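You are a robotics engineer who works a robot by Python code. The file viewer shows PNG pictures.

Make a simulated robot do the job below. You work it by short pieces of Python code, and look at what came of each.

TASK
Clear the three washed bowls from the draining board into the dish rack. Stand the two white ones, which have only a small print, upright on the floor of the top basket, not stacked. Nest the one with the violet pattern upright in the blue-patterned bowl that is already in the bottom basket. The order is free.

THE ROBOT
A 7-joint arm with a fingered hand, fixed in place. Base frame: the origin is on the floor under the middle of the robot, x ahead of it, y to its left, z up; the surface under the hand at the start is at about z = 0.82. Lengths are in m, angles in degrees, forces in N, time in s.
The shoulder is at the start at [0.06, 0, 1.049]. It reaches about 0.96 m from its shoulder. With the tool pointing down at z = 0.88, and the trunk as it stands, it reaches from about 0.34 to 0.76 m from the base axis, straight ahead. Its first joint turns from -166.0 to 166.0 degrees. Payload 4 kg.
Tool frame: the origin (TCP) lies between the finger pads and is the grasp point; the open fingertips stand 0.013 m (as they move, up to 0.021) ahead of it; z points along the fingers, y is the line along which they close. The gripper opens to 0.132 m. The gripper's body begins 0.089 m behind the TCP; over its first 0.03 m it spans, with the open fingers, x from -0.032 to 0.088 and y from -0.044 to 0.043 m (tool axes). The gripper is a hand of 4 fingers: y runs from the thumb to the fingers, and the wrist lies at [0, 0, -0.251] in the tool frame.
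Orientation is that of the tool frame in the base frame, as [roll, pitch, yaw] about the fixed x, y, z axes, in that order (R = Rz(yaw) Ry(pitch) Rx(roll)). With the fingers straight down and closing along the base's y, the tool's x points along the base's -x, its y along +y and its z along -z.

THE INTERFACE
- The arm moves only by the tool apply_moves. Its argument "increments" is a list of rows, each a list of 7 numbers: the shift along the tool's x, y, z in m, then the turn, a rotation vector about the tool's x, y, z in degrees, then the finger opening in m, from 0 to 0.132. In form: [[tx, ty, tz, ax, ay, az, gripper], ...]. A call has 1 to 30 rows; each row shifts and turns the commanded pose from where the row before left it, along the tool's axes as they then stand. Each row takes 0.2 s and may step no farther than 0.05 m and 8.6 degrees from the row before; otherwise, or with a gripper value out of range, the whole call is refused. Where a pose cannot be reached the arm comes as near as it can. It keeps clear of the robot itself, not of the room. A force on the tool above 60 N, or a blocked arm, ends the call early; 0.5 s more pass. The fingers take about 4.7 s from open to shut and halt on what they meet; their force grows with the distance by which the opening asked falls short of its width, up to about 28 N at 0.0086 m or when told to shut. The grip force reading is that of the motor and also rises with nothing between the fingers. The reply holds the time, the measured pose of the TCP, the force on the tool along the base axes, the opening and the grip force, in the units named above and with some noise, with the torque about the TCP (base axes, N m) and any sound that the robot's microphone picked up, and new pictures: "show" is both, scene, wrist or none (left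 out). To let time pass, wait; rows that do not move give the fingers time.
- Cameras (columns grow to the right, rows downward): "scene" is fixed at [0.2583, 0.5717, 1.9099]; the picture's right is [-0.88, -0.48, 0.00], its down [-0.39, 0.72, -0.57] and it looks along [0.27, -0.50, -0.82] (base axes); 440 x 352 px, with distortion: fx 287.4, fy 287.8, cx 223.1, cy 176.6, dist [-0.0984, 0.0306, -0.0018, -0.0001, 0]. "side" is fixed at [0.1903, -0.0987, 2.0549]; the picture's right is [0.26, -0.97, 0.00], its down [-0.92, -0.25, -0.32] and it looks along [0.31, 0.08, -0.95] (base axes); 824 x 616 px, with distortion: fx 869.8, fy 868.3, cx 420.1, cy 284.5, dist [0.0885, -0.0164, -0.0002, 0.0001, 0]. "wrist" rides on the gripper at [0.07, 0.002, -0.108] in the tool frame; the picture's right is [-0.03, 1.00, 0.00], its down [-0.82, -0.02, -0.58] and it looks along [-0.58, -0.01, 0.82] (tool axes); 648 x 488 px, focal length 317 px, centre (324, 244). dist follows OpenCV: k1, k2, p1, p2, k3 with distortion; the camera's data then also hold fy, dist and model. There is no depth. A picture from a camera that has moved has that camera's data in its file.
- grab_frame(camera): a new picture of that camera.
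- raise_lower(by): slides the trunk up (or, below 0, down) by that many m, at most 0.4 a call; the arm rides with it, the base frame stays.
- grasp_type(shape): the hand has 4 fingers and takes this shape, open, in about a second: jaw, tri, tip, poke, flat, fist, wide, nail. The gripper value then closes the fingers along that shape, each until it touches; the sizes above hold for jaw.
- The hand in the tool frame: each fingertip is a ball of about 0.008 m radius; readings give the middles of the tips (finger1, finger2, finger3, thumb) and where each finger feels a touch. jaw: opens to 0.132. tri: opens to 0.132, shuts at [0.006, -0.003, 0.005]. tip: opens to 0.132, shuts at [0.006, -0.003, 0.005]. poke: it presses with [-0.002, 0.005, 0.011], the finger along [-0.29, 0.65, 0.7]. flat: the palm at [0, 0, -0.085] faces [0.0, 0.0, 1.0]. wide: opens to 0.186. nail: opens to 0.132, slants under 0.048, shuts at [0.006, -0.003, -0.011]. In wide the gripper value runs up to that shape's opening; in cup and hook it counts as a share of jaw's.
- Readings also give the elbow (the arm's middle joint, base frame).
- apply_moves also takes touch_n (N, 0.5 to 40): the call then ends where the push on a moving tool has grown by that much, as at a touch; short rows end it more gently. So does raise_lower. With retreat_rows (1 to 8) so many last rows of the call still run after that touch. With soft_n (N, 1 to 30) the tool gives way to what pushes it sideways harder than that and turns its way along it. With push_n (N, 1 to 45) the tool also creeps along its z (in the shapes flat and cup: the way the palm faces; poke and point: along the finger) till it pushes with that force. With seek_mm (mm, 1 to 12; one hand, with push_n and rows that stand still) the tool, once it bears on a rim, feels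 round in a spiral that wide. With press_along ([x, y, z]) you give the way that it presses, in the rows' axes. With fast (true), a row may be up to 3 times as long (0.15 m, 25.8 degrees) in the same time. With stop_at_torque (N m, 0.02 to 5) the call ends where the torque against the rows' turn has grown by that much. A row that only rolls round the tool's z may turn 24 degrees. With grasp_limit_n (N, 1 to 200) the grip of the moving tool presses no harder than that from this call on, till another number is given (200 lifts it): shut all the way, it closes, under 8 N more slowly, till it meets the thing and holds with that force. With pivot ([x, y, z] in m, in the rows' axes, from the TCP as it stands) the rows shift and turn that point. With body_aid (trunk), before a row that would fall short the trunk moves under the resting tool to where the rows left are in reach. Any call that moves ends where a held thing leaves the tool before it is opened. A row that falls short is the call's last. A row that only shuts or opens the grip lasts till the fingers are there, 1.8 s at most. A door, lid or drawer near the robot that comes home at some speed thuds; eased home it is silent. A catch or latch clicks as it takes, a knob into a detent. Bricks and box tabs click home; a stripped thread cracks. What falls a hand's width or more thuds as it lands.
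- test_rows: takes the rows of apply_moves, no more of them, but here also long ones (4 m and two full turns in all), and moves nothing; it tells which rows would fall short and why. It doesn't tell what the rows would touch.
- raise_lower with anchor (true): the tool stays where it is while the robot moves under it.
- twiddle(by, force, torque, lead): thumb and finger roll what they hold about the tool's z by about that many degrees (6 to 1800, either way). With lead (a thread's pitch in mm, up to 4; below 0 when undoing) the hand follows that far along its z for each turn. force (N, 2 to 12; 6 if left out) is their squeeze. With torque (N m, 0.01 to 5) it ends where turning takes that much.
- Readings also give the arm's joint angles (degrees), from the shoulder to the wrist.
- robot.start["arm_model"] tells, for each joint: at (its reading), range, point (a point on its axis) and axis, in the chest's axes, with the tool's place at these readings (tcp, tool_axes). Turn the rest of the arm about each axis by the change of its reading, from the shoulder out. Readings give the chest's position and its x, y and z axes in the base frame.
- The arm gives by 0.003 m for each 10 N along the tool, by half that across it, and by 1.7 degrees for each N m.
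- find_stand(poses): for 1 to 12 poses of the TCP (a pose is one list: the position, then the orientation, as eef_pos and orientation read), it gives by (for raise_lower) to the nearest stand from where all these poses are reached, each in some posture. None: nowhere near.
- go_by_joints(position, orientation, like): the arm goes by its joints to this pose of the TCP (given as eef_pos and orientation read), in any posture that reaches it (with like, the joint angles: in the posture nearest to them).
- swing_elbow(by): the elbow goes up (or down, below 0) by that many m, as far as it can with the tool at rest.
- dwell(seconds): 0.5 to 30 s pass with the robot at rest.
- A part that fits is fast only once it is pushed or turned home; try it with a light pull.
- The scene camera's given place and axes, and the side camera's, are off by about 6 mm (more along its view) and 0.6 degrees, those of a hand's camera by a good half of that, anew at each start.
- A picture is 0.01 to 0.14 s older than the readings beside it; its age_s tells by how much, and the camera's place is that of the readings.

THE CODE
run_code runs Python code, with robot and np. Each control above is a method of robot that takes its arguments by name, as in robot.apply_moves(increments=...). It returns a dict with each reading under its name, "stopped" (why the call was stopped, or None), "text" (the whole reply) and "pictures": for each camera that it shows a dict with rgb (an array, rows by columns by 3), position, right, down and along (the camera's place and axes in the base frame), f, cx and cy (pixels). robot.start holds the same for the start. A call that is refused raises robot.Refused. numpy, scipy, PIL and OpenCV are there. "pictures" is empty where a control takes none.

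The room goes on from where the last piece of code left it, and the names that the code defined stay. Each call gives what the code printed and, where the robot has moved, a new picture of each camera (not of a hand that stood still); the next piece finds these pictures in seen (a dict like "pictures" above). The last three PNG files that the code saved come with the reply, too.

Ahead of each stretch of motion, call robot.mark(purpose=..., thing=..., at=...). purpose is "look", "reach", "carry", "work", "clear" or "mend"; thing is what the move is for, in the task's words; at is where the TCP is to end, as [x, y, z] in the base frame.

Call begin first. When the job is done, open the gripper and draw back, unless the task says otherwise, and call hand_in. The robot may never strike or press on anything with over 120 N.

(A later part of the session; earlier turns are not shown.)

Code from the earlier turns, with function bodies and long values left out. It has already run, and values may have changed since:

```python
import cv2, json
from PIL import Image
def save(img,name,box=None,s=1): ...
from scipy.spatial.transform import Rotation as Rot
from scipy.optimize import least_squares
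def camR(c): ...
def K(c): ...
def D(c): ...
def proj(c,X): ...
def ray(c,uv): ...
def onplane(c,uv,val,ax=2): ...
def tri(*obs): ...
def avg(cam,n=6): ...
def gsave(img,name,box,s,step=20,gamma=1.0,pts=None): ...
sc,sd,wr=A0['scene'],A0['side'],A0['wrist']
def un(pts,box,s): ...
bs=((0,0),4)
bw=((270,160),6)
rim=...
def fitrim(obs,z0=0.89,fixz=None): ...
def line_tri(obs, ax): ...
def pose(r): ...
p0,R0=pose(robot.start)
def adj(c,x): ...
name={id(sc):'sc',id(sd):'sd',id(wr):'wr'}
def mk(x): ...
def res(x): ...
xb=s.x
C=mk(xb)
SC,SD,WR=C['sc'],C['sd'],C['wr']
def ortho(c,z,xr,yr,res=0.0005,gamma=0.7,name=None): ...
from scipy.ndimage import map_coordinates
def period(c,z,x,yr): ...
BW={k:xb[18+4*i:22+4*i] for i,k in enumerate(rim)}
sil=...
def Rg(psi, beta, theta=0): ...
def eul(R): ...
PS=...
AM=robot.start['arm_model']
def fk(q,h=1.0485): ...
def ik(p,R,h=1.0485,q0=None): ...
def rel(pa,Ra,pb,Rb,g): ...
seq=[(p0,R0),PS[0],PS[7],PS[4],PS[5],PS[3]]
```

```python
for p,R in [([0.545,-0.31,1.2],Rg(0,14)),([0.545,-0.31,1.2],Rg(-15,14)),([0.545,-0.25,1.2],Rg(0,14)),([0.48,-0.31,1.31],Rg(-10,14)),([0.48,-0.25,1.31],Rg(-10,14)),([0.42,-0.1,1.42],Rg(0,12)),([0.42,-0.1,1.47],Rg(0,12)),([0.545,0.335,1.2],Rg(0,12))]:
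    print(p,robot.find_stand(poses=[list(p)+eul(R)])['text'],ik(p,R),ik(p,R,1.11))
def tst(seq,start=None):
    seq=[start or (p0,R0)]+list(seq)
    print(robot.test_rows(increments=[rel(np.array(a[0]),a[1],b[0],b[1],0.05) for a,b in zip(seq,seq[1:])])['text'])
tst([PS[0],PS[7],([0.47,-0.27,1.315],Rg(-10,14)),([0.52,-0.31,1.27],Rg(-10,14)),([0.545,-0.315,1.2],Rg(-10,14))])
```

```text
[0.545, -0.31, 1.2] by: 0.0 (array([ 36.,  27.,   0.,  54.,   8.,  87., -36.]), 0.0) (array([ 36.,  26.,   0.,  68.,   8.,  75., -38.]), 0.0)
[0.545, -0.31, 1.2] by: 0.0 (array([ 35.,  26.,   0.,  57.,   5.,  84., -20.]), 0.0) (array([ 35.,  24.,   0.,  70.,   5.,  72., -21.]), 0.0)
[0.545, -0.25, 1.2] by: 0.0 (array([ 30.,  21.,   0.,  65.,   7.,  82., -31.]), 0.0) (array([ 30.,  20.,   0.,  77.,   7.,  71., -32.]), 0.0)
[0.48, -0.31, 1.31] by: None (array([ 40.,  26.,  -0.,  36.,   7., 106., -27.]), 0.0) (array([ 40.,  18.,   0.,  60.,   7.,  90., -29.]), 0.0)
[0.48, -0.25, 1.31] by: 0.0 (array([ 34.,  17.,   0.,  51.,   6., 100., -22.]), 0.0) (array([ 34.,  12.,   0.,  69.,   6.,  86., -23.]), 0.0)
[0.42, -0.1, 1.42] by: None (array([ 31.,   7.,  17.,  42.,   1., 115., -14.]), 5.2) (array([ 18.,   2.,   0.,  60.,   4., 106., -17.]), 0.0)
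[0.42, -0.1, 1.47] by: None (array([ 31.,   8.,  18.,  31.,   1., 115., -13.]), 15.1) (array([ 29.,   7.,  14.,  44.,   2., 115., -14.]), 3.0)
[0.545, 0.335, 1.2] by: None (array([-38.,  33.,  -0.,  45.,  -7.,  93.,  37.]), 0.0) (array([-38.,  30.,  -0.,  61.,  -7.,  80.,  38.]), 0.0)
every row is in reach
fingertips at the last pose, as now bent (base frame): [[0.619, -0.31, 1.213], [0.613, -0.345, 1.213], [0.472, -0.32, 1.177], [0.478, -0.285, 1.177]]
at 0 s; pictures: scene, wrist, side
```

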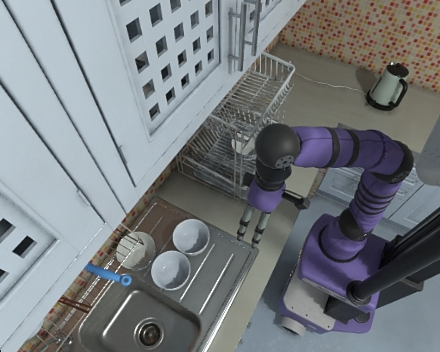

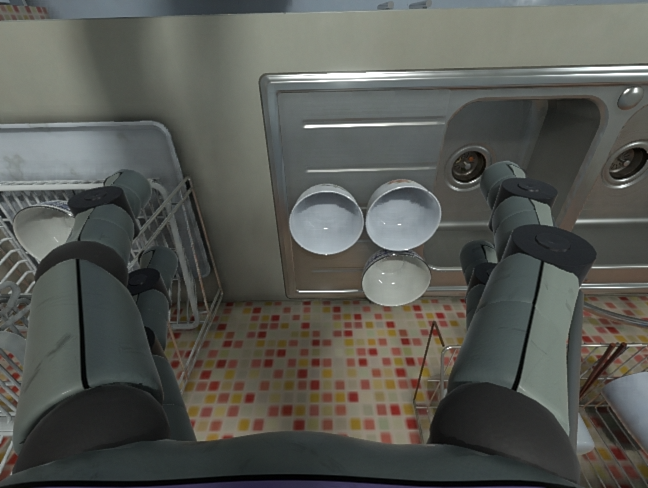

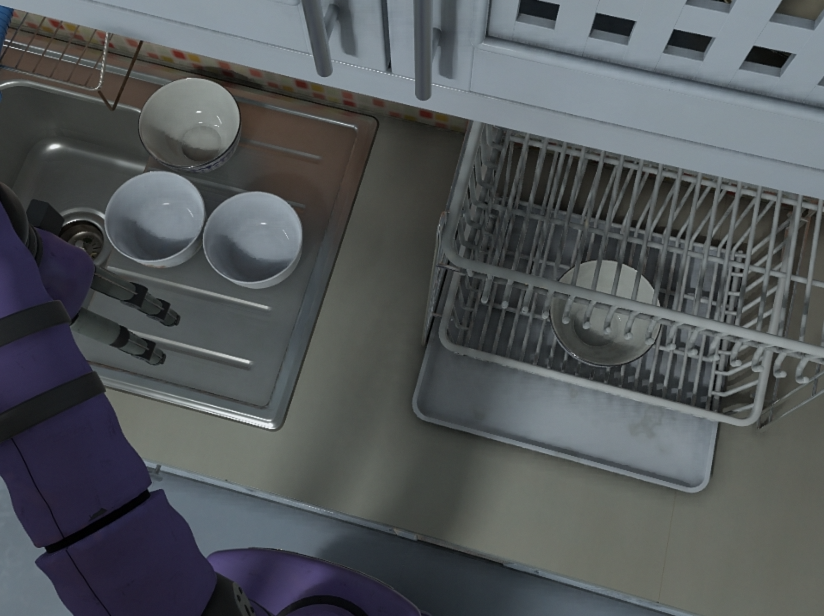

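```python
from scipy.interpolate import PchipInterpolator
last=robot.start
def show(r):
    for k in ('stopped','clock','eef_pos','orientation','force','ft_torque','opening','grasp_force','joint angles','elbow','chest position'): print(k,r.get(k),end='; ')
    print({k:v for k,v in r.items() if k not in ('stopped','clock','eef_pos','orientation','force','ft_torque','opening','grasp_force','joint angles','elbow','chest position','text','pictures','chest axes','shape','trunk travel left (down, up)')})
def plan(wps,vmax=0.045,wmax=7.5,acc=0.015,start=None):
    pa,Ra=start or pose(last)
    P=np.array([pa]+[w[0] for w in wps],float)
    V=np.array([np.zeros(3)]+[Rot.from_matrix(w[1]@Ra.T).as_rotvec() for w in wps])
    seg=np.maximum(np.linalg.norm(np.diff(P,axis=0),axis=1),np.degrees(np.linalg.norm(np.diff(V,axis=0),axis=1))*vmax/wmax)
    s=np.r_[0,np.cumsum(seg)]; f=PchipInterpolator(s,np.c_[P,V])
    ss=np.linspace(0,s[-1],1500);Y=f(ss)
    ds=np.maximum(np.linalg.norm(np.diff(Y[:,:3],axis=0),axis=1),np.degrees(np.linalg.norm(np.diff(Y[:,3:],axis=0),axis=1))*vmax/wmax)
    L=np.r_[0,np.cumsum(ds)]
    n=1
    while True:
        st=np.minimum(vmax,np.minimum(acc*np.arange(1,n+1),acc*np.arange(n,0,-1)))
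        if st.sum()>=L[-1]: break
        n+=1
    Y=f(np.interp(np.cumsum(st)*L[-1]/st.sum(),L,ss))
    return [(pa,Ra)]+[(y[:3],Rot.from_rotvec(y[3:]).as_matrix()@Ra) for y in Y]
def rows_of(seq,g):
    g=np.broadcast_to(g,len(seq)-1)
    return [rel(a[0],a[1],b[0],b[1],gi) for a,b,gi in zip(seq,seq[1:],g)]
def run(rows,**kw):
    global last
    for i in range(0,len(rows),30):
        last=robot.apply_moves(increments=rows[i:i+30],**kw)
        if last['stopped']: break
    show(last); return last
def U(psi): return np.array([np.cos(np.radians(psi)),np.sin(np.radians(psi)),0])
b=BW['W1']; R1=Rg(15,13); g1=np.r_[b[:2],b[2]-0.022]-0.0615*U(15)
pre=g1-0.06*R1[:,2]
seq=plan([(g1-0.15*R1[:,2],R1),(pre,R1)]); rows=rows_of(seq,0.036)
print(g1,len(rows),robot.test_rows(increments=rows)['text'])
robot.mark(purpose='reach',thing='first white bowl',at=g1.tolist())
run(rows)
```

```text
[0.51157686 0.23982958 0.87974902] 16 every row is in reach
fingertips at the last pose, as now bent (base frame): [[0.564, 0.272, 0.95], [0.573, 0.238, 0.95], [0.434, 0.2, 0.917], [0.425, 0.235, 0.917]]
stopped None; clock 3.6; eef_pos [0.4974, 0.236, 0.9388]; orientation [167.1, 0.2, 104.9]; force [-0.6, -0.2, -0.5]; ft_torque [-0.03, -0.02, -0.01]; opening 0.0355; grasp_force 0.2; joint angles [-35.2, 21.9, -6.3, 110.3, -1.8, 35.4, 16.1]; elbow [0.2049, 0.0952, 1.3771]; chest position [0.0002, -0.0002, 1.0485]; {'fingertips': [[0.0178, 0.0256, 0.0054], [-0.0176, 0.0256, 0.0055], [-0.0182, -0.026, 0.0048], [0.0179, -0.0262, 0.005]], "joints allow a turn about the tool's z of": [210.0, -240.0]}
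at 4 s; pictures: scene, wrist, side
```

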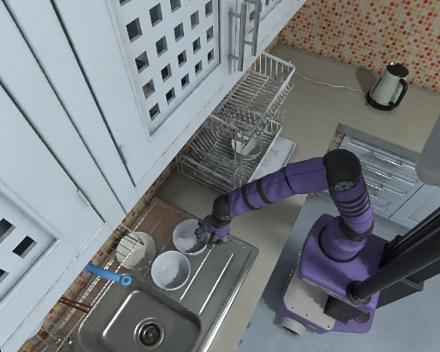

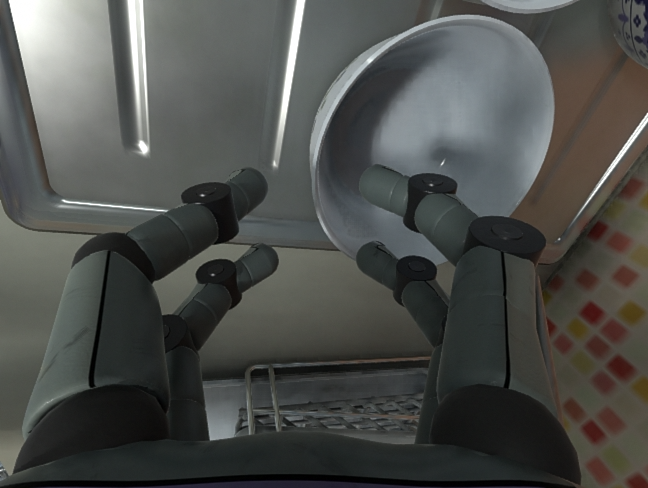

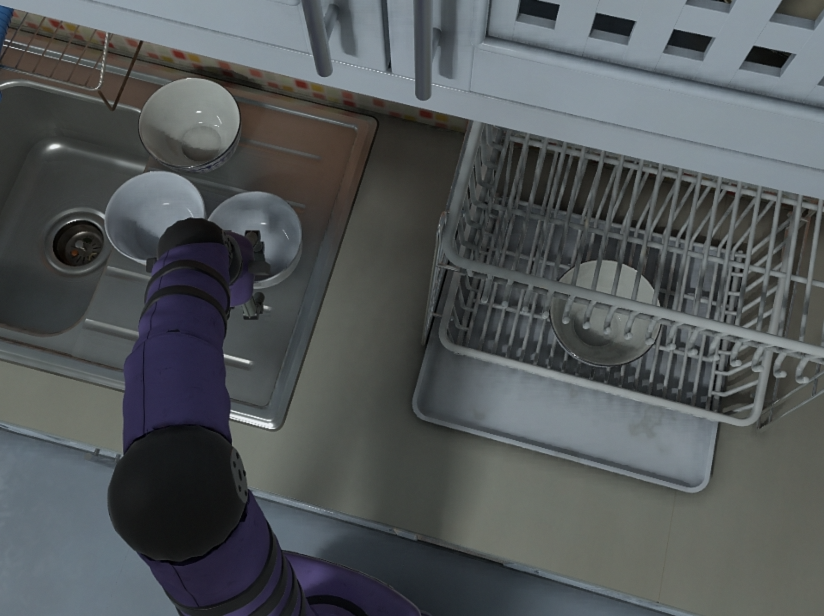

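```python
def circ(b,n=72,R=None):
    a=np.linspace(0,2*np.pi,n,endpoint=False); X=np.c_[b[3]*np.cos(a),b[3]*np.sin(a),0*a]
    if R is not None: X=X@R.T
    return X+b[:3]
w1=avg('wrist',4)
def intool(c,r):
    p,R=pose(r); t=dict(c); t['position']=R.T@(c['position']-p)
    for k in ('right','down','along'): t[k]=R.T@c[k]
    return t
wt0=intool(w1,last)
print(onplane(wt0,[(433,183),(506,233),(207,193),(100,243)],0.028,0).round(4),onplane(wt0,[(377,183),(250,185)],0.018,0).round(4),onplane(wt0,[(371,256),(263,259)],-0.018,0).round(4))
gsave(w1['rgb'],'a.png',(160,0,648,330),3,20,0.8,np.r_[proj(w1,circ(BW['W1'],200)),proj(wt0,last['fingertips'])])
sc1=avg('scene');
gsave(sc1['rgb'],'b.png',(160,40,320,210),7,10)
```

```text
[[ 0.028   0.0338 -0.0197]
 [ 0.028   0.0427 -0.0477]
 [ 0.028  -0.0343 -0.0224]
 [ 0.028  -0.0519 -0.0477]] [[ 0.018   0.0207  0.0033]
 [ 0.018  -0.0281  0.0046]] [[-0.018   0.0206  0.0046]
 [-0.018  -0.0281  0.0043]]
at 4 s; pictures: a.png, b.png
```

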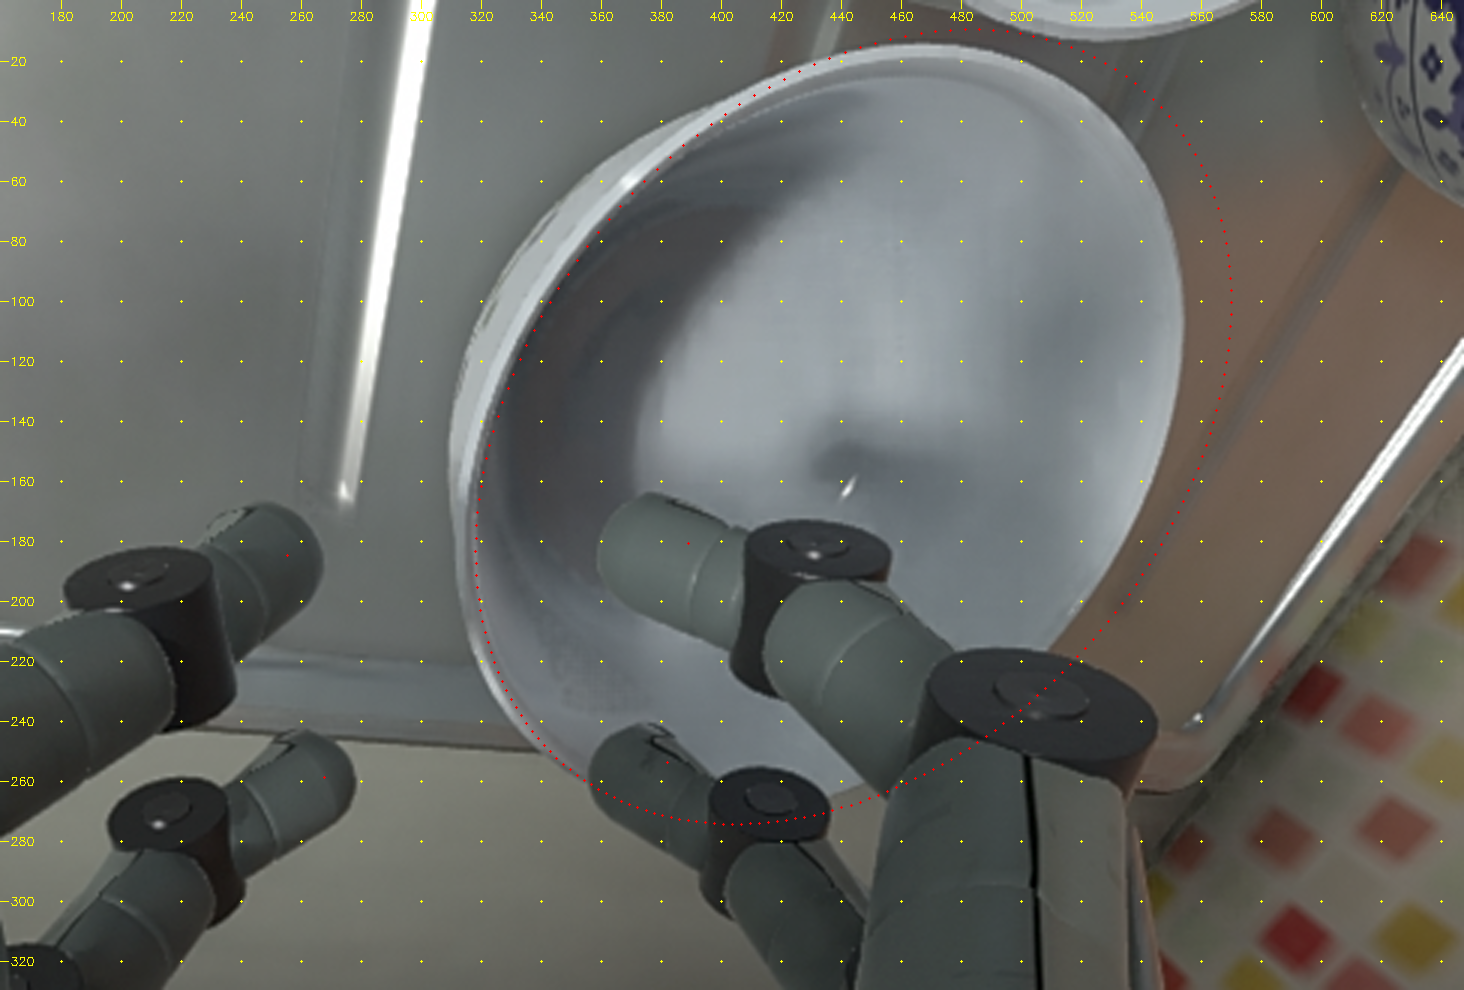

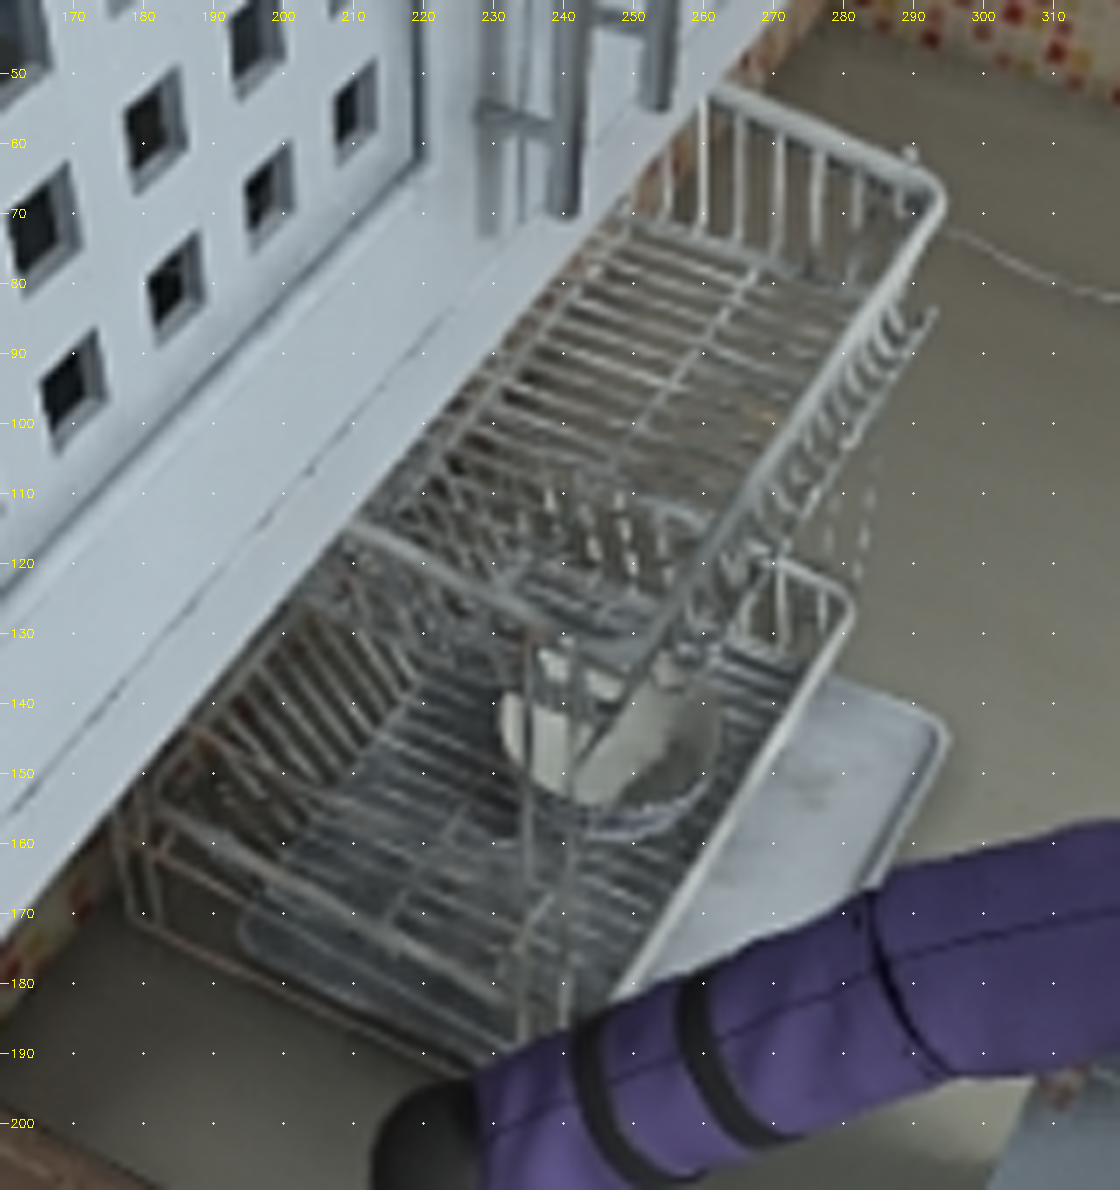

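```python
# wrist camera correction, in tool axes
def wcam(c,r,x):
    p,R=pose(r); return adj(c,np.r_[R@x[:3],R@x[3:]])
xw=np.r_[R0.T@xb[12:15],R0.T@xb[15:18]]
r1=last
rimw=un([(456,540),(470,420),(520,305),(620,178),(720,105),(830,57),(935,43),(1040,68),(1120,130),(1168,225),(1184,330),(1165,450),(1110,570),(1060,635),(470,650),(515,725),(570,772)],(160,0),3)
rim['B'][2]=(sc,[(231,143),(233,149),(238,153),(245,155),(253,154),(260,150),(262.5,143),(260,136)])
extra=[('W1',w1,r1,rimw)]
tipobs=[(w1,r1,np.array([(378,182.5),(370.5,255),(263.5,258),(248.5,185.5)]))]
def res2(x):
    r=list(res(x)); xw=np.r_[R0.T@x[12:15],R0.T@x[15:18]]
    for k,c,rr,uv in extra:
        i=list(rim).index(k);p=x[18+4*i:22+4*i]
        r+=list((np.linalg.norm(onplane(wcam(c,rr,xw),uv,p[2])[:,:2]-p[:2],axis=1)-p[3])/0.001)
    for c,rr,uv in tipobs:
        r+=list(((proj(intool(wcam(c,rr,xw),rr),rr['fingertips'])-uv)/2.5).ravel())
    return np.array(r)
def refit():
    global xb,xw,C,SC,SD,WR,BW
    s=least_squares(res2,xb,x_scale=0.01); xb=s.x
    xw=np.r_[R0.T@xb[12:15],R0.T@xb[15:18]]
    print(np.round(xb[:18].reshape(3,6)*[1000,1000,1000,57.3,57.3,57.3],2),s.cost)
    print(xb[18:].reshape(-1,4).round(4))
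    C=mk(xb); SC,SD,WR=C['sc'],C['sd'],C['wr']; BW={k:xb[18+4*i:22+4*i] for i,k in enumerate(rim)}
refit()
W=wcam(w1,r1,xw)
uv=un([(448,460),(460,370),(490,295),(550,210),(630,140),(690,112)],(160,0),3); b=BW['W1']
print([round(float(np.linalg.norm(onplane(W,uv,b[2]-d)[:,:2]-b[:2],axis=1).min())*1000,1) for d in np.arange(0,0.08,0.01)])
gsave(w1['rgb'],'a.png',(160,0,648,330),2,20,0.8,np.r_[proj(W,circ(BW['W1'],200)),proj(intool(W,r1),last['fingertips'])])
```

```text
[[-0.88  2.59  7.51  0.06  0.12  0.29]
 [ 1.26  1.25 -0.53  0.17  0.31 -0.13]
 [-0.66  3.78  2.47 -0.12  0.42  0.03]] 29.729002161081116
[[ 0.5716  0.2562  0.8976  0.0709]
 [ 0.5663  0.4009  0.8964  0.0707]
 [ 0.7237  0.4056  0.8912  0.0756]
 [ 0.5818 -0.2471  0.9201  0.0757]]
[72.2, 70.0, 68.0, 66.2, 64.4, 61.7, 58.9, 56.0]
at 4 s; pictures: a.png
```

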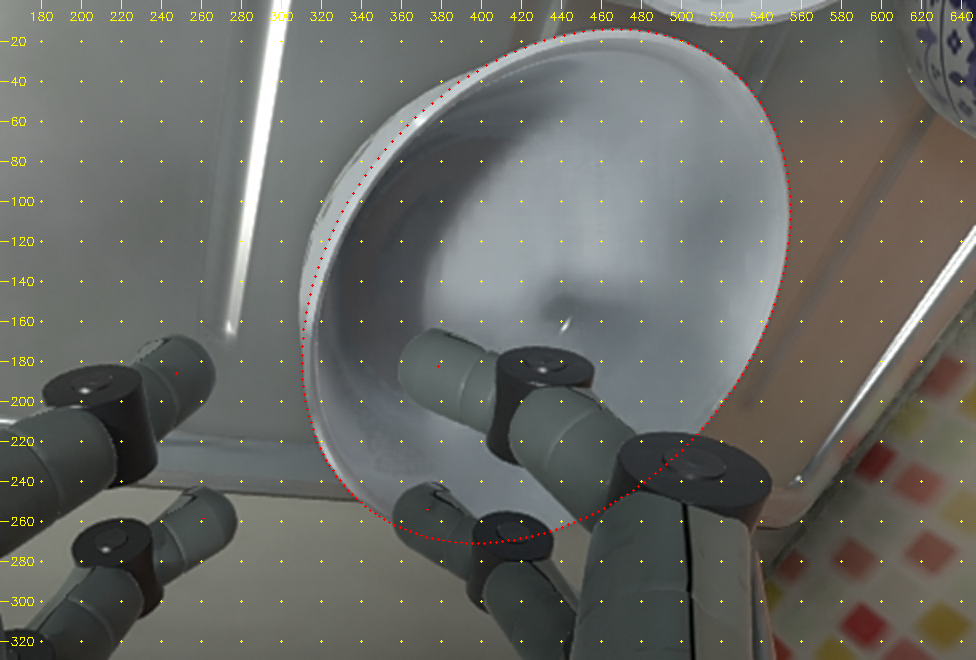

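```python
def grasp_pose(b,psi,beta,rad,depth):
    R=Rg(psi,beta); return np.r_[b[:2],b[2]-depth]-rad*U(psi)-0.005*R[:,2],R
g1,R1=grasp_pose(BW['W1'],15,30,0.062,0.028)
robot.mark(purpose='reach',thing='first white bowl',at=g1.tolist())
rows=rows_of(plan([(g1,R1)],acc=0.012),0.036)
run(rows)
if not last['stopped'] and np.linalg.norm(last['force'])<3:
    run([[0,0,0,0,0,0,0.0]]*2)
```

```text
stopped None; clock 5.0; eef_pos [0.5085, 0.2395, 0.8737]; orientation [150.0, -0.2, 105.1]; force [0.0, -0.8, 0.5]; ft_torque [0.0, -0.02, 0.0]; opening 0.0355; grasp_force 0.0; joint angles [-49.0, 27.4, -19.8, 125.3, -8.8, -0.2, 27.4]; elbow [0.2014, 0.1429, 1.3609]; chest position [0.0003, -0.0002, 1.0485]; {'fingertips': [[0.0178, 0.0256, 0.0054], [-0.0176, 0.0256, 0.0055], [-0.0182, -0.026, 0.0048], [0.0179, -0.0262, 0.005]], "joints allow a turn about the tool's z of": [310.0, -350.0]}
stopped None; clock 7.9; eef_pos [0.5089, 0.2394, 0.874]; orientation [150.3, -0.2, 105.0]; force [-0.1, -0.5, 0.1]; ft_torque [-0.07, 0.16, -0.03]; opening 0.0006; grasp_force 28.3; joint angles [-48.5, 27.4, -19.4, 125.0, -8.8, 0.5, 27.3]; elbow [0.2012, 0.1437, 1.3623]; chest position [0.0004, -0.0002, 1.0485]; {'mean force': [-0.01, 0.07, 0.02], 'fingertips': [[0.0176, 0.0087, 0.0048], [-0.0179, 0.0069, 0.004], [-0.0184, -0.007, 0.0036], [0.0191, -0.005, 0.004]], 'touch': [[0.0202, 0.0045, 0.0036], [-0.0198, 0.004, 0.0032], [-0.0162, -0.0032, 0.0085], [0.0176, -0.001, 0.0051]], "joints allow a turn about the tool's z of": [310.0, -350.0]}
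at 8 s; pictures: scene, wrist, side
```

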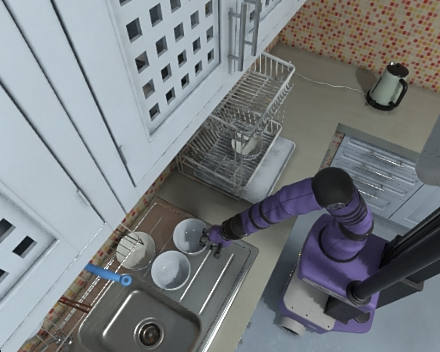

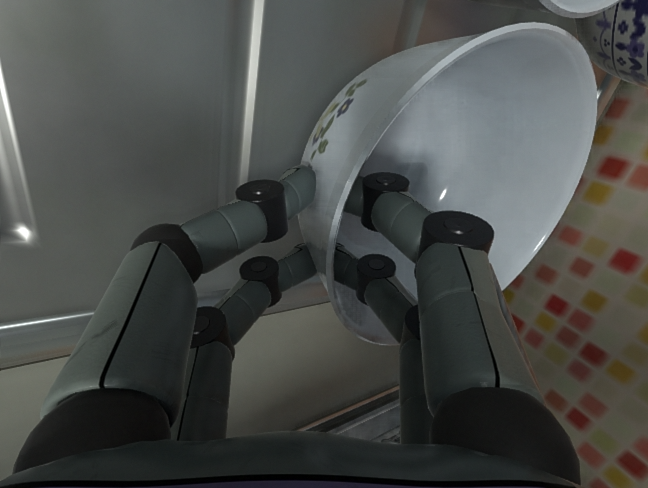

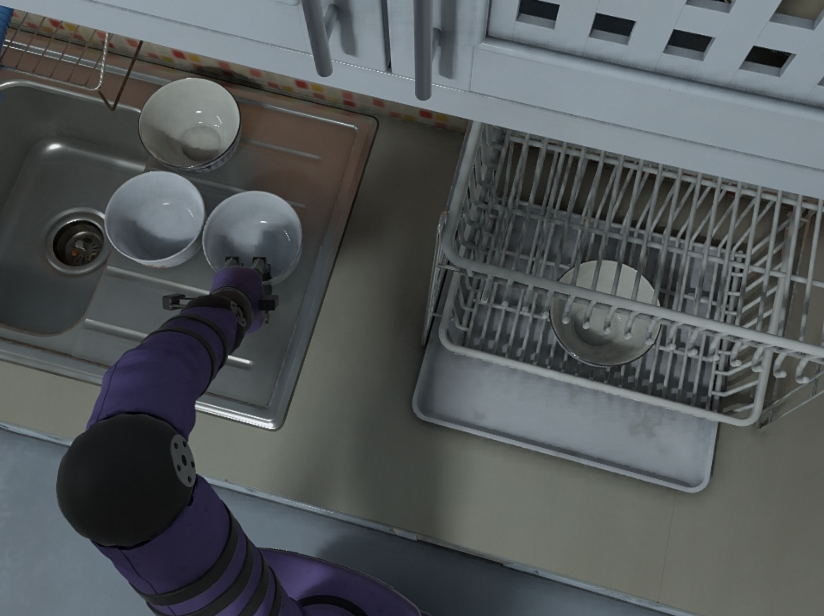

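```python
rg1=last; wg1=seen['wrist']
pg,Rg1=pose(last)
hold={'c':Rg1.T@(BW['W1'][:3]-pg),'R':Rg1.T,'r':BW['W1'][3]}
robot.mark(purpose='carry',thing='first white bowl',at=[0.585,-0.33,1.197])
rows=rows_of(plan([(pg+[-0.002,-0.004,0.04],R1),(pg+[-0.012,-0.02,0.12],Rg(13,30))],acc=0.008,vmax=0.03),0.0)
run(rows)
def chk(name='a.png'):
    c=avg('wrist',3); W=wcam(c,last,xw); T=intool(W,last)
    gsave(c['rgb'],name,(0,0,648,488),2,20,0.8,proj(T,circ(np.r_[hold['c'],hold['r']],200,hold['R']))); return W
W=chk()
```

```text
stopped None; clock 9.8; eef_pos [0.4967, 0.2185, 0.9933]; orientation [149.7, 0.3, 103.0]; force [-0.2, 0.0, -2.8]; ft_torque [-0.03, 0.19, -0.02]; opening 0.0005; grasp_force 28.5; joint angles [-55.2, 10.6, -26.2, 123.0, -13.4, 19.0, 29.2]; elbow [0.1302, 0.0733, 1.402]; chest position [0.0005, -0.0002, 1.0485]; {'fingertips': [[0.0176, 0.0087, 0.0048], [-0.0179, 0.0069, 0.004], [-0.0184, -0.007, 0.0036], [0.0191, -0.005, 0.004]], 'touch': [[0.0206, 0.0045, 0.0038], [-0.0191, 0.0031, 0.003], [-0.0163, -0.0034, 0.0088], [0.0169, -0.0011, 0.0056]], "joints allow a turn about the tool's z of": [220.0, -220.0]}
at 10 s; pictures: scene, wrist, side, a.png
```

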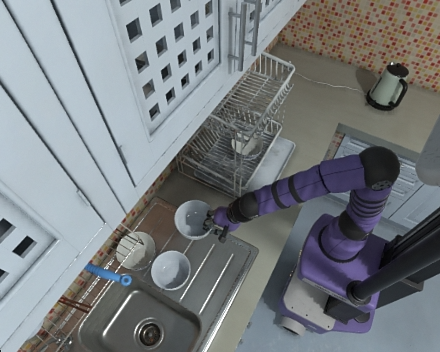

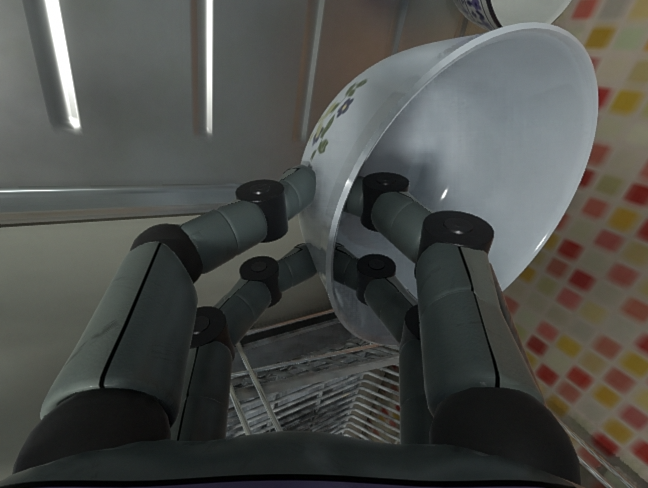

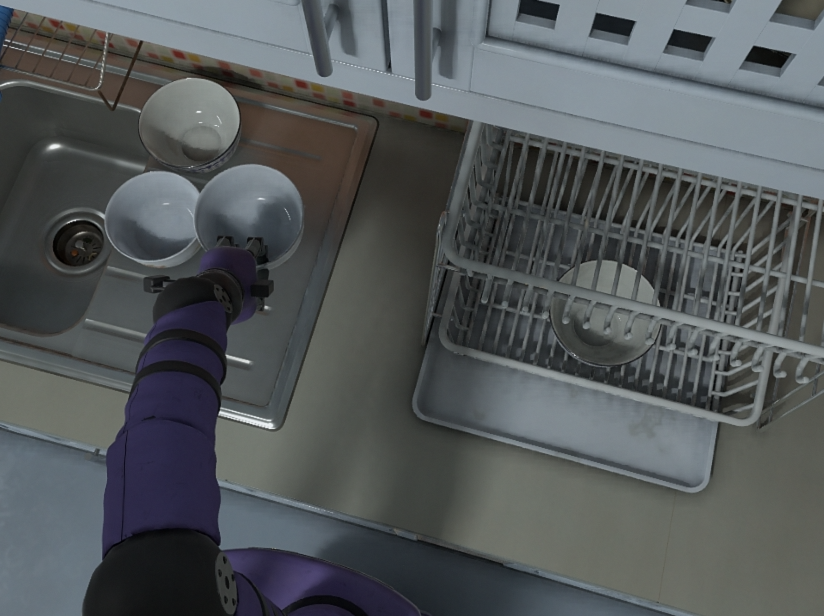

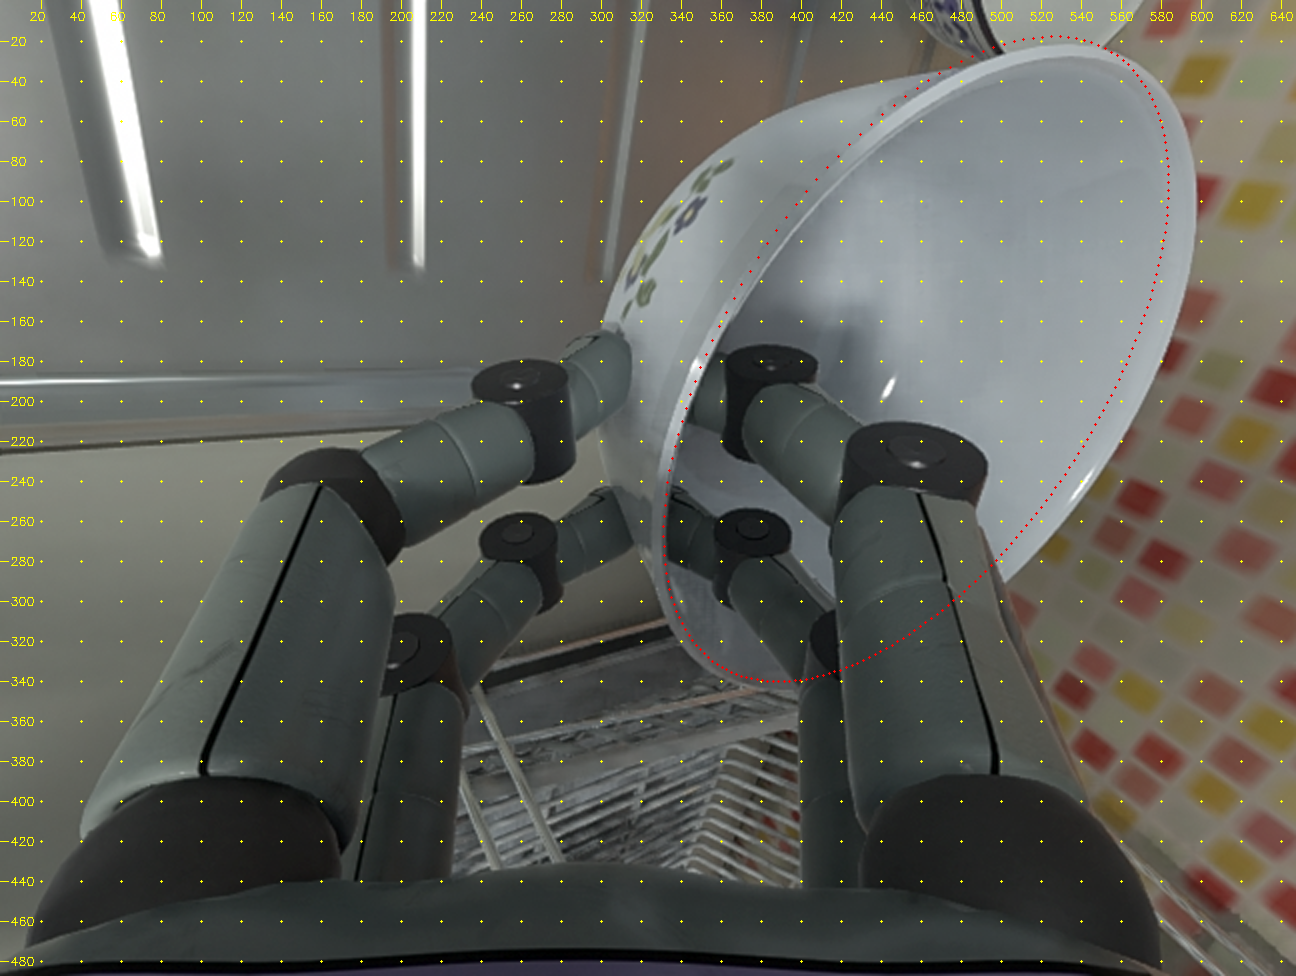

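```python
def fithold(uv,h):
    T=intool(W,last); d=ray(T,uv)
    def f(x):
        Rb=Rot.from_rotvec(h['R']@[x[3],x[4],0]).as_matrix()@h['R'];n=Rb[:,2]
        t=((x[:3]-T['position'])@n)/(d@n);X=T['position']+d*t[:,None]
        return np.linalg.norm(X-x[:3],axis=1)-h['r']
    s=least_squares(f,np.r_[h['c'],0,0]);x=s.x
    out={'c':x[:3],'R':Rot.from_rotvec(h['R']@[x[3],x[4],0]).as_matrix()@h['R'],'r':h['r']}
    n=out['R'][:,2]
    print('c',h['c'].round(4),x[:3].round(4),'beta for level',np.degrees(np.arctan2(n[1],-n[2])).round(1),'side',np.degrees(np.arcsin(n[0])).round(1),np.std(s.fun))
    return out
hold=fithold(un([(652,540),(665,440),(695,355),(760,245),(850,140),(960,72),(1060,43),(1140,68),(1185,130),(1197,205),(1175,340),(1110,475),(1020,570),(675,635),(720,677),(780,690)],(0,0),2),hold)
wps=[([0.475,0.16,1.20],Rg(10,31)),([0.475,0.06,1.318],Rg(5,32)),([0.48,-0.08,1.325],Rg(-2,32)),([0.505,-0.24,1.305],Rg(-8,32))]
seq=plan(wps,vmax=0.04,acc=0.012);rows=rows_of(seq,0.0)
tst(wps+[([0.55,-0.32,1.265],Rg(-10,32)),([0.585,-0.33,1.22],Rg(-10,32)),([0.585,-0.33,1.18],Rg(-10,32))],pose(last))
t=robot.test_rows(increments=rows)['text'];print(len(rows),t)
if t.startswith('every'): run(rows); W=chk()
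```

```text
c [0.     0.0681 0.0117] [-0.0014  0.0683  0.0081] beta for level 24.8 side 0.7 0.0009711477597657606
every row is in reach
fingertips at the last pose, as now bent (base frame): [[0.598, -0.314, 1.178], [0.591, -0.349, 1.178], [0.58, -0.347, 1.171], [0.587, -0.311, 1.172]]
20 every row is in reach
fingertips at the last pose, as now bent (base frame): [[0.518, -0.224, 1.303], [0.511, -0.259, 1.303], [0.501, -0.258, 1.296], [0.506, -0.221, 1.297]]
stopped None; clock 14.3; eef_pos [0.506, -0.2421, 1.3023]; orientation [147.7, -0.4, 82.4]; force [-0.6, -0.5, -2.8]; ft_torque [0.0, 0.18, -0.01]; opening 0.0005; grasp_force 28.2; joint angles [-81.5, -16.7, -95.7, 73.6, -10.6, 72.6, -11.3]; elbow [0.0786, -0.1125, 1.4007]; chest position [0.0003, -0.0003, 1.048]; {'fingertips': [[0.0176, 0.0087, 0.0048], [-0.0179, 0.0069, 0.004], [-0.0184, -0.007, 0.0036], [0.0186, -0.0048, 0.0042]], 'touch': [[0.0201, 0.004, 0.0044], [-0.0184, 0.0026, 0.0027], [-0.0163, -0.0022, 0.0088], [0.0165, -0.0008, 0.005]], "joints allow a turn about the tool's z of": [190.0, -190.0]}
at 14 s; pictures: scene, wrist, side, a.png
```

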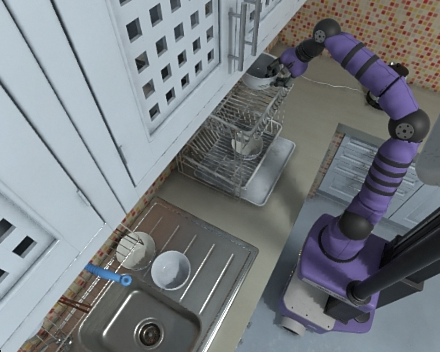

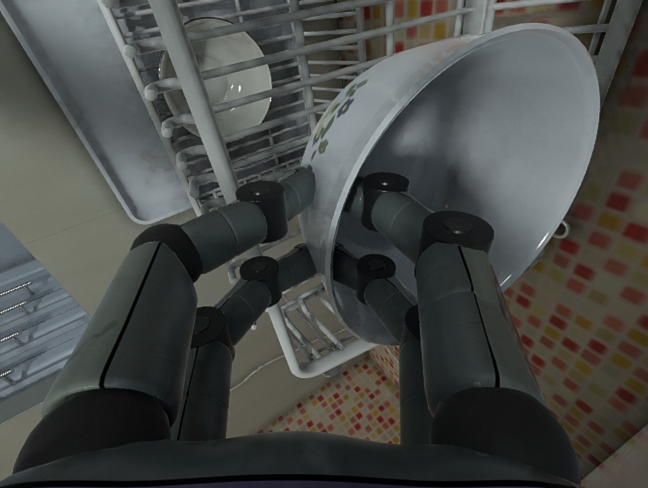

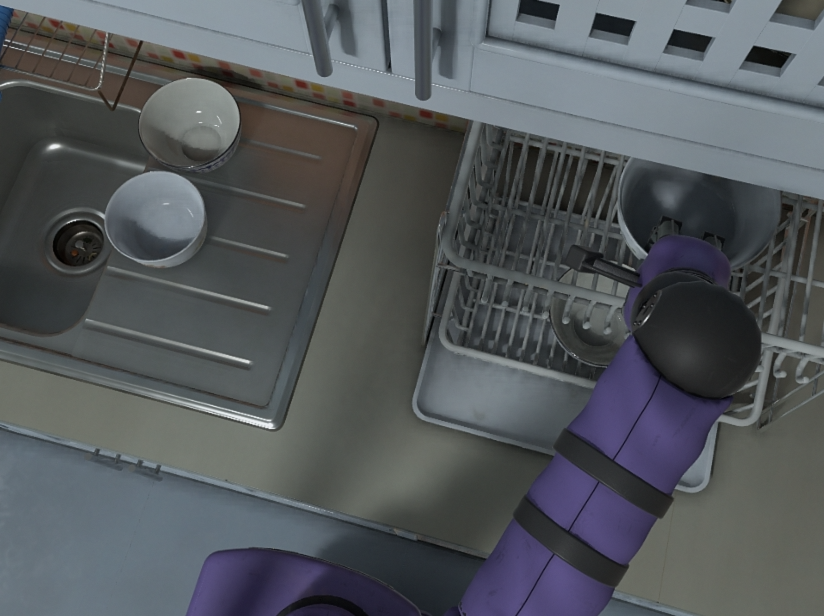

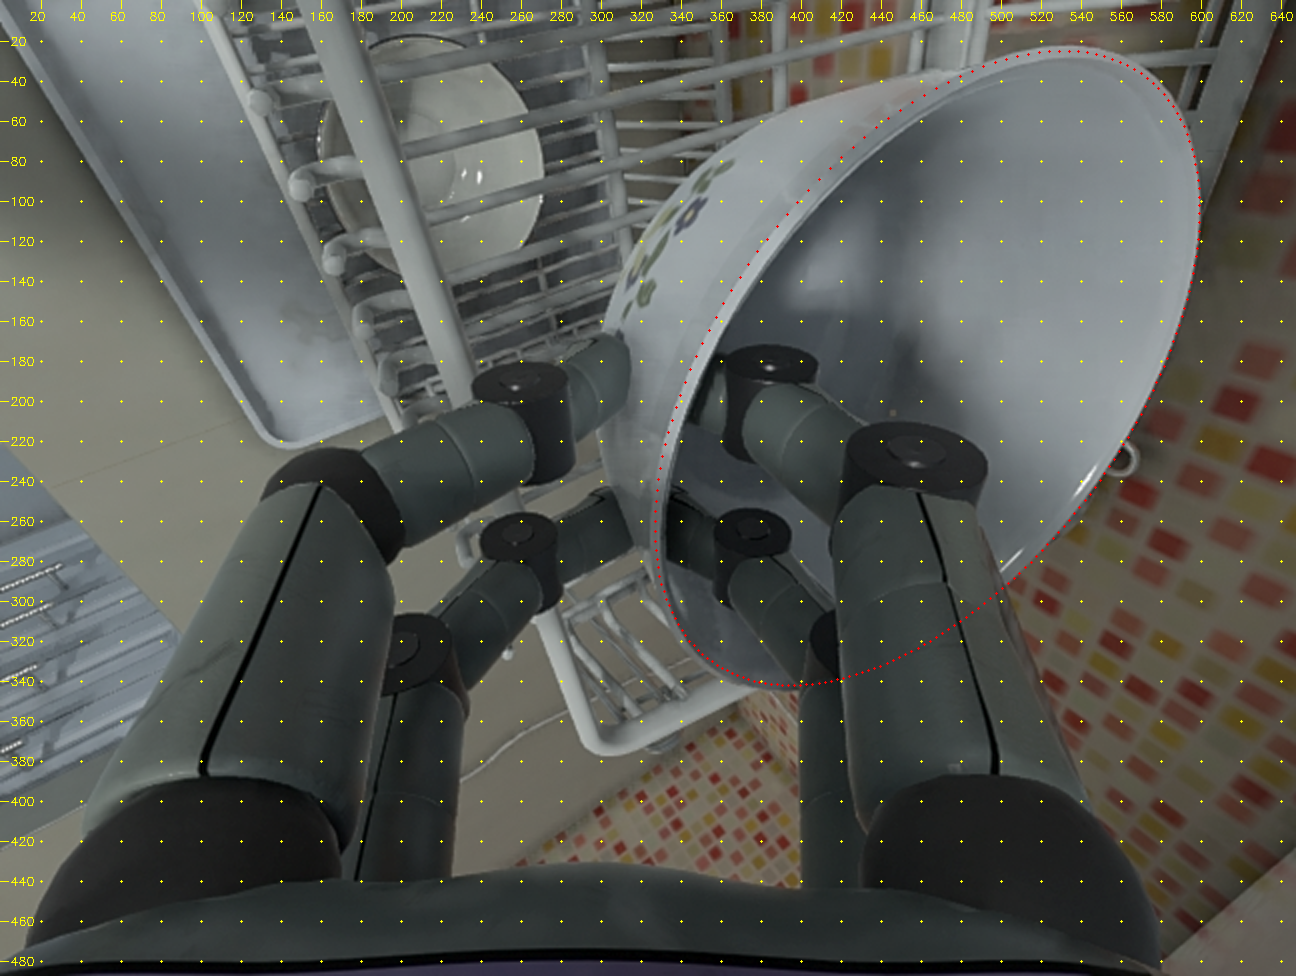

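```python
r2=last; w2=avg('wrist',4)
extra.append(('B',w2,r2,un([(385,40),(425,34),(470,47),(510,82),(535,125),(544,170),(536,222),(510,262),(318,130),(319,160),(335,210),(365,255)],(0,0),2)))
refit(); W=wcam(w2,r2,xw)
print('rail',line_tri([(SD,[(480,267),(600,295.5),(800,346)]),(W,[(166,20),(199,110),(227,190),(283,335)])],1))
print('hook tips',line_tri([(SD,[(565,320),(586,325)]),(W,[(129.5,50),(150,93),(167,130)])],1))
print('cross1',line_tri([(SD,[(520,214),(820,283)]),(W,[(296,20),(307,100)])],1))
print('cross2',line_tri([(SD,[(520,139),(820,208)]),(W,[(389,10),(390,45)])],1))
print('bottom rail',line_tri([(SD,[(480,354.5),(600,387),(720,419)]),(WR,[(10,187.5),(90,185.5)]),(W,[(110,15),(142,78)])],1))
print('right rail',line_tri([(SC,[(285,62.5),(265,54.5)]),(W,[(320,368),(365,347)])],0))
sd2=adj(avg('side'),xb[6:12])
p,R=pose(last)
gsave(sd2['rgb'],'a.png',(590,130,810,300),5,20,0.7,proj(sd2,circ(np.r_[p+R@hold['c'],hold['r']],200,R@hold['R'])))
gsave(w2['rgb'],'b.png',(80,0,400,200),4,20,0.8,proj(W,circ(BW['B'],200)))
```

```text
[[-1.32  1.85  6.58  0.06  0.12  0.39]
 [ 2.62  1.6  -3.25  0.19  0.3   0.02]
 [-0.83  3.66  2.67 -0.13  0.4   0.18]] 33.59016433761777
[[ 0.571   0.2567  0.8985  0.0707]
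 [ 0.5653  0.4013  0.8976  0.0705]
 [ 0.722   0.4062  0.8928  0.0754]
 [ 0.5819 -0.2443  0.9225  0.0754]]
rail (array([0.4902, 1.2288]), array([-0.0006,  0.0007, -0.0001, -0.0001, -0.0001, -0.0008,  0.001 ]))
hook tips (array([0.4767, 1.169 ]), array([-0.0002,  0.0002, -0.0005,  0.0001,  0.0004]))
cross1 (array([0.598 , 1.1368]), array([-0.0013,  0.0014,  0.0006, -0.0008]))
cross2 (array([0.6834, 1.1465]), array([ 0.0003, -0.0003, -0.0003,  0.0003]))
bottom rail (array([0.4934, 0.8715]), array([-0.0007, -0.0022, -0.0029,  0.0019,  0.0011, -0.0005,  0.0034]))
right rail (array([-0.4165,  1.2592]), array([ 0.0025, -0.0037,  0.0038, -0.0026]))
at 14 s; pictures: a.png, b.png
```

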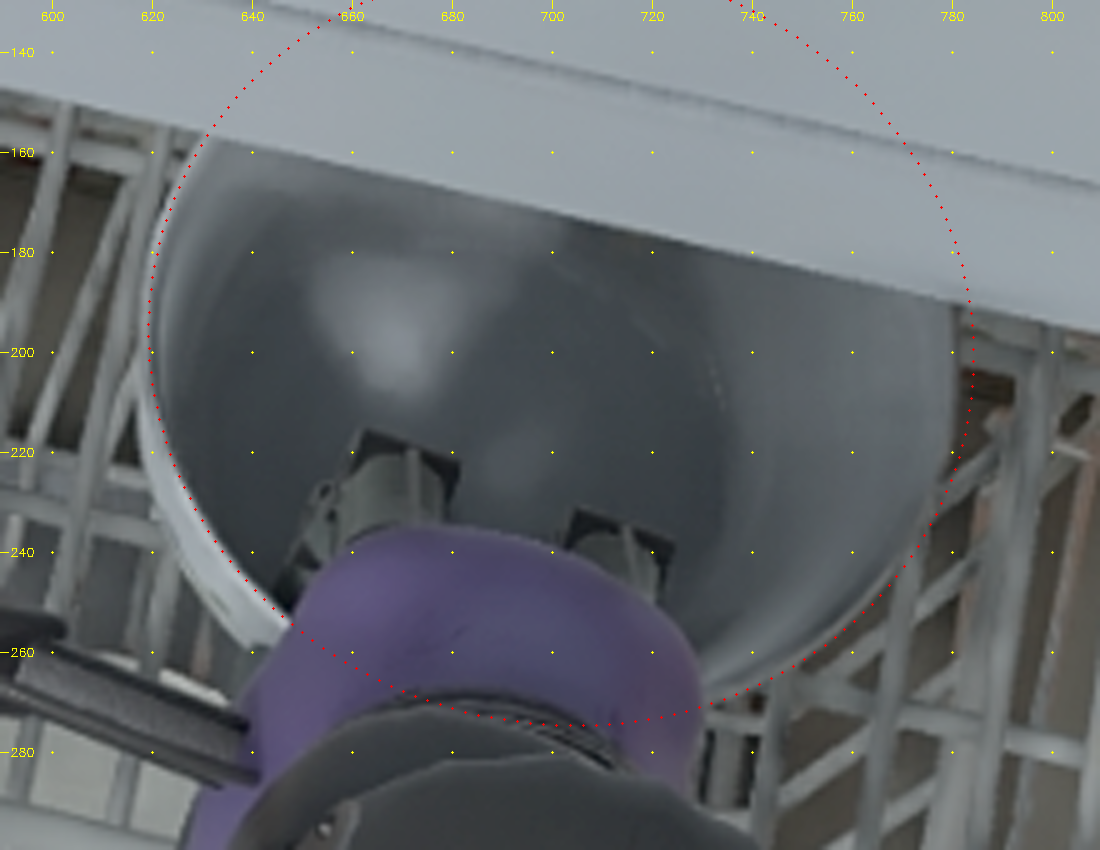

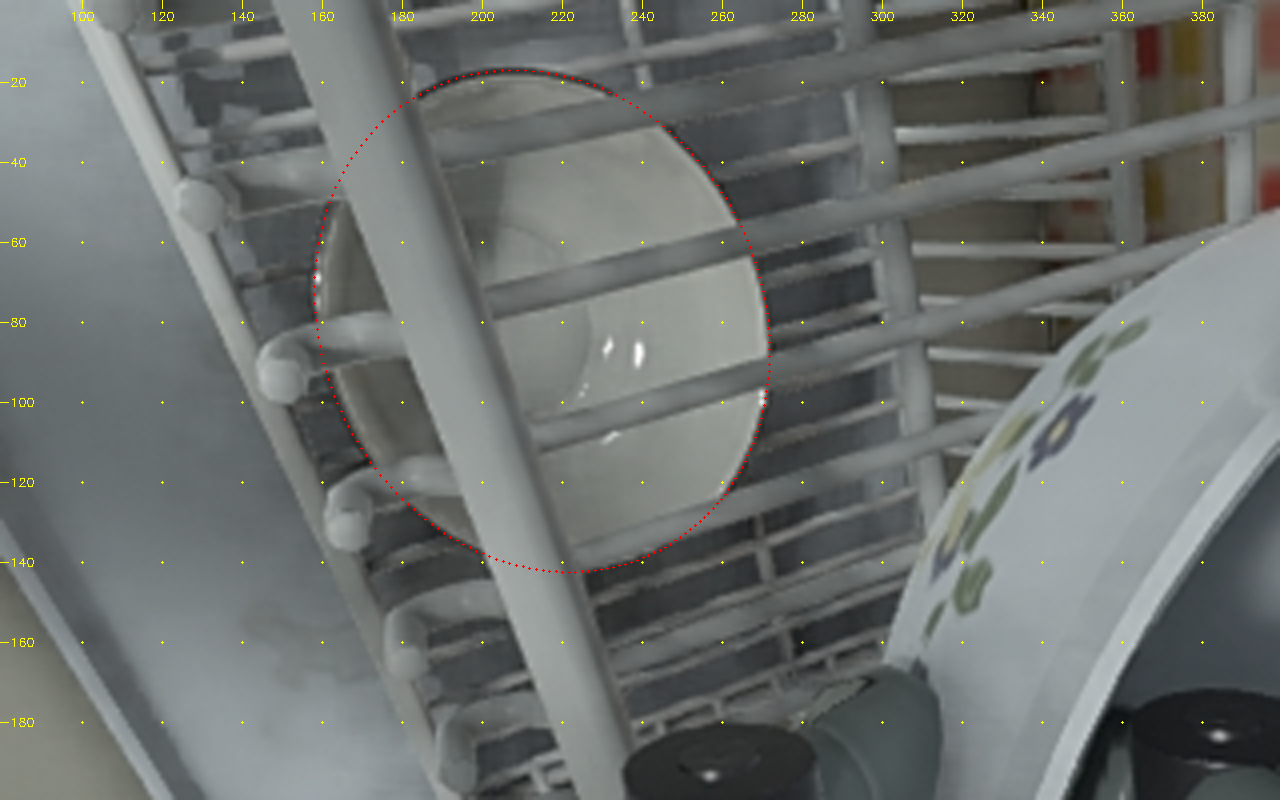

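```python
print(onplane(W,[(320,368),(365,347)],1.235).round(3))
Rp=Rg(-5,27)
wps=[([0.548,-0.31,1.268],Rg(-6,28.5)),([0.579,-0.333,1.218],Rp)]
rows=rows_of(plan(wps,vmax=0.03,acc=0.008),0.0)
t=robot.test_rows(increments=rows)['text'];print(len(rows),t)
def down(dz,n,touch,g=0.0):
    p,R=pose(last); return run([list(R.T@np.array([0,0,-dz/n]))+[0,0,0,g]]*n,touch_n=touch)
if t.startswith('every'):
    run(rows)
    if not last['stopped'] and np.linalg.norm(np.array(last['force'])-[0,0,-2.8])<2:
        down(0.04,12,2.5)
    W=chk()
```

```text
[[ 0.513 -0.451  1.235]
 [ 0.568 -0.466  1.235]]
8 every row is in reach
fingertips at the last pose, as now bent (base frame): [[0.589, -0.315, 1.217], [0.584, -0.351, 1.218], [0.573, -0.349, 1.212], [0.577, -0.314, 1.212]]
stopped None; clock 16.2; eef_pos [0.5769, -0.3319, 1.2179]; orientation [153.0, 0.1, 84.6]; force [-0.4, -0.2, -2.4]; ft_torque [0.0, 0.17, 0.04]; opening 0.0005; grasp_force 27.8; joint angles [-109.0, -36.9, -111.9, 58.2, -29.8, 77.0, -11.3]; elbow [0.1683, -0.2093, 1.3353]; chest position [0.0004, -0.0003, 1.048]; {'fingertips': [[0.0176, 0.0087, 0.0048], [-0.0179, 0.0069, 0.004], [-0.0184, -0.007, 0.0036], [0.0186, -0.0048, 0.0042]], 'touch': [[0.0201, 0.0044, 0.0036], [-0.0192, 0.0029, 0.0031], [-0.0159, -0.0018, 0.0082], [0.017, -0.0008, 0.005]], "joints allow a turn about the tool's z of": [190.0, -170.0]}
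stopped stopped in row 7: the force on the tool changed by as much as was asked; the commanded pose now lies on the row's line, as far along as the tool got; clock 18.0; eef_pos [0.5765, -0.332, 1.2036]; orientation [153.3, 0.1, 84.9]; force [-0.2, -0.7, -1.3]; ft_torque [-0.03, 0.15, 0.01]; opening 0.0006; grasp_force 27.8; joint angles [-107.8, -37.2, -111.4, 61.0, -30.0, 74.9, -11.2]; elbow [0.1647, -0.2122, 1.3344]; chest position [-0.0009, -0.0004, 1.0491]; {'fingertips': [[0.0183, 0.0081, 0.0039], [-0.0179, 0.0069, 0.004], [-0.0184, -0.007, 0.0036], [0.0186, -0.0048, 0.0042]], 'touch': [[0.0195, 0.0046, 0.0038], [-0.0189, 0.0033, 0.0038], [-0.0158, -0.002, 0.0075], [0.0169, -0.001, 0.005]], "joints allow a turn about the tool's z of": [190.0, -170.0], 'stopped in row 7': "the force on the tool changed by as much as was asked; the commanded pose now lies on the row's line, as far along as the tool got"}
at 18 s; pictures: scene, wrist, side, a.png
```

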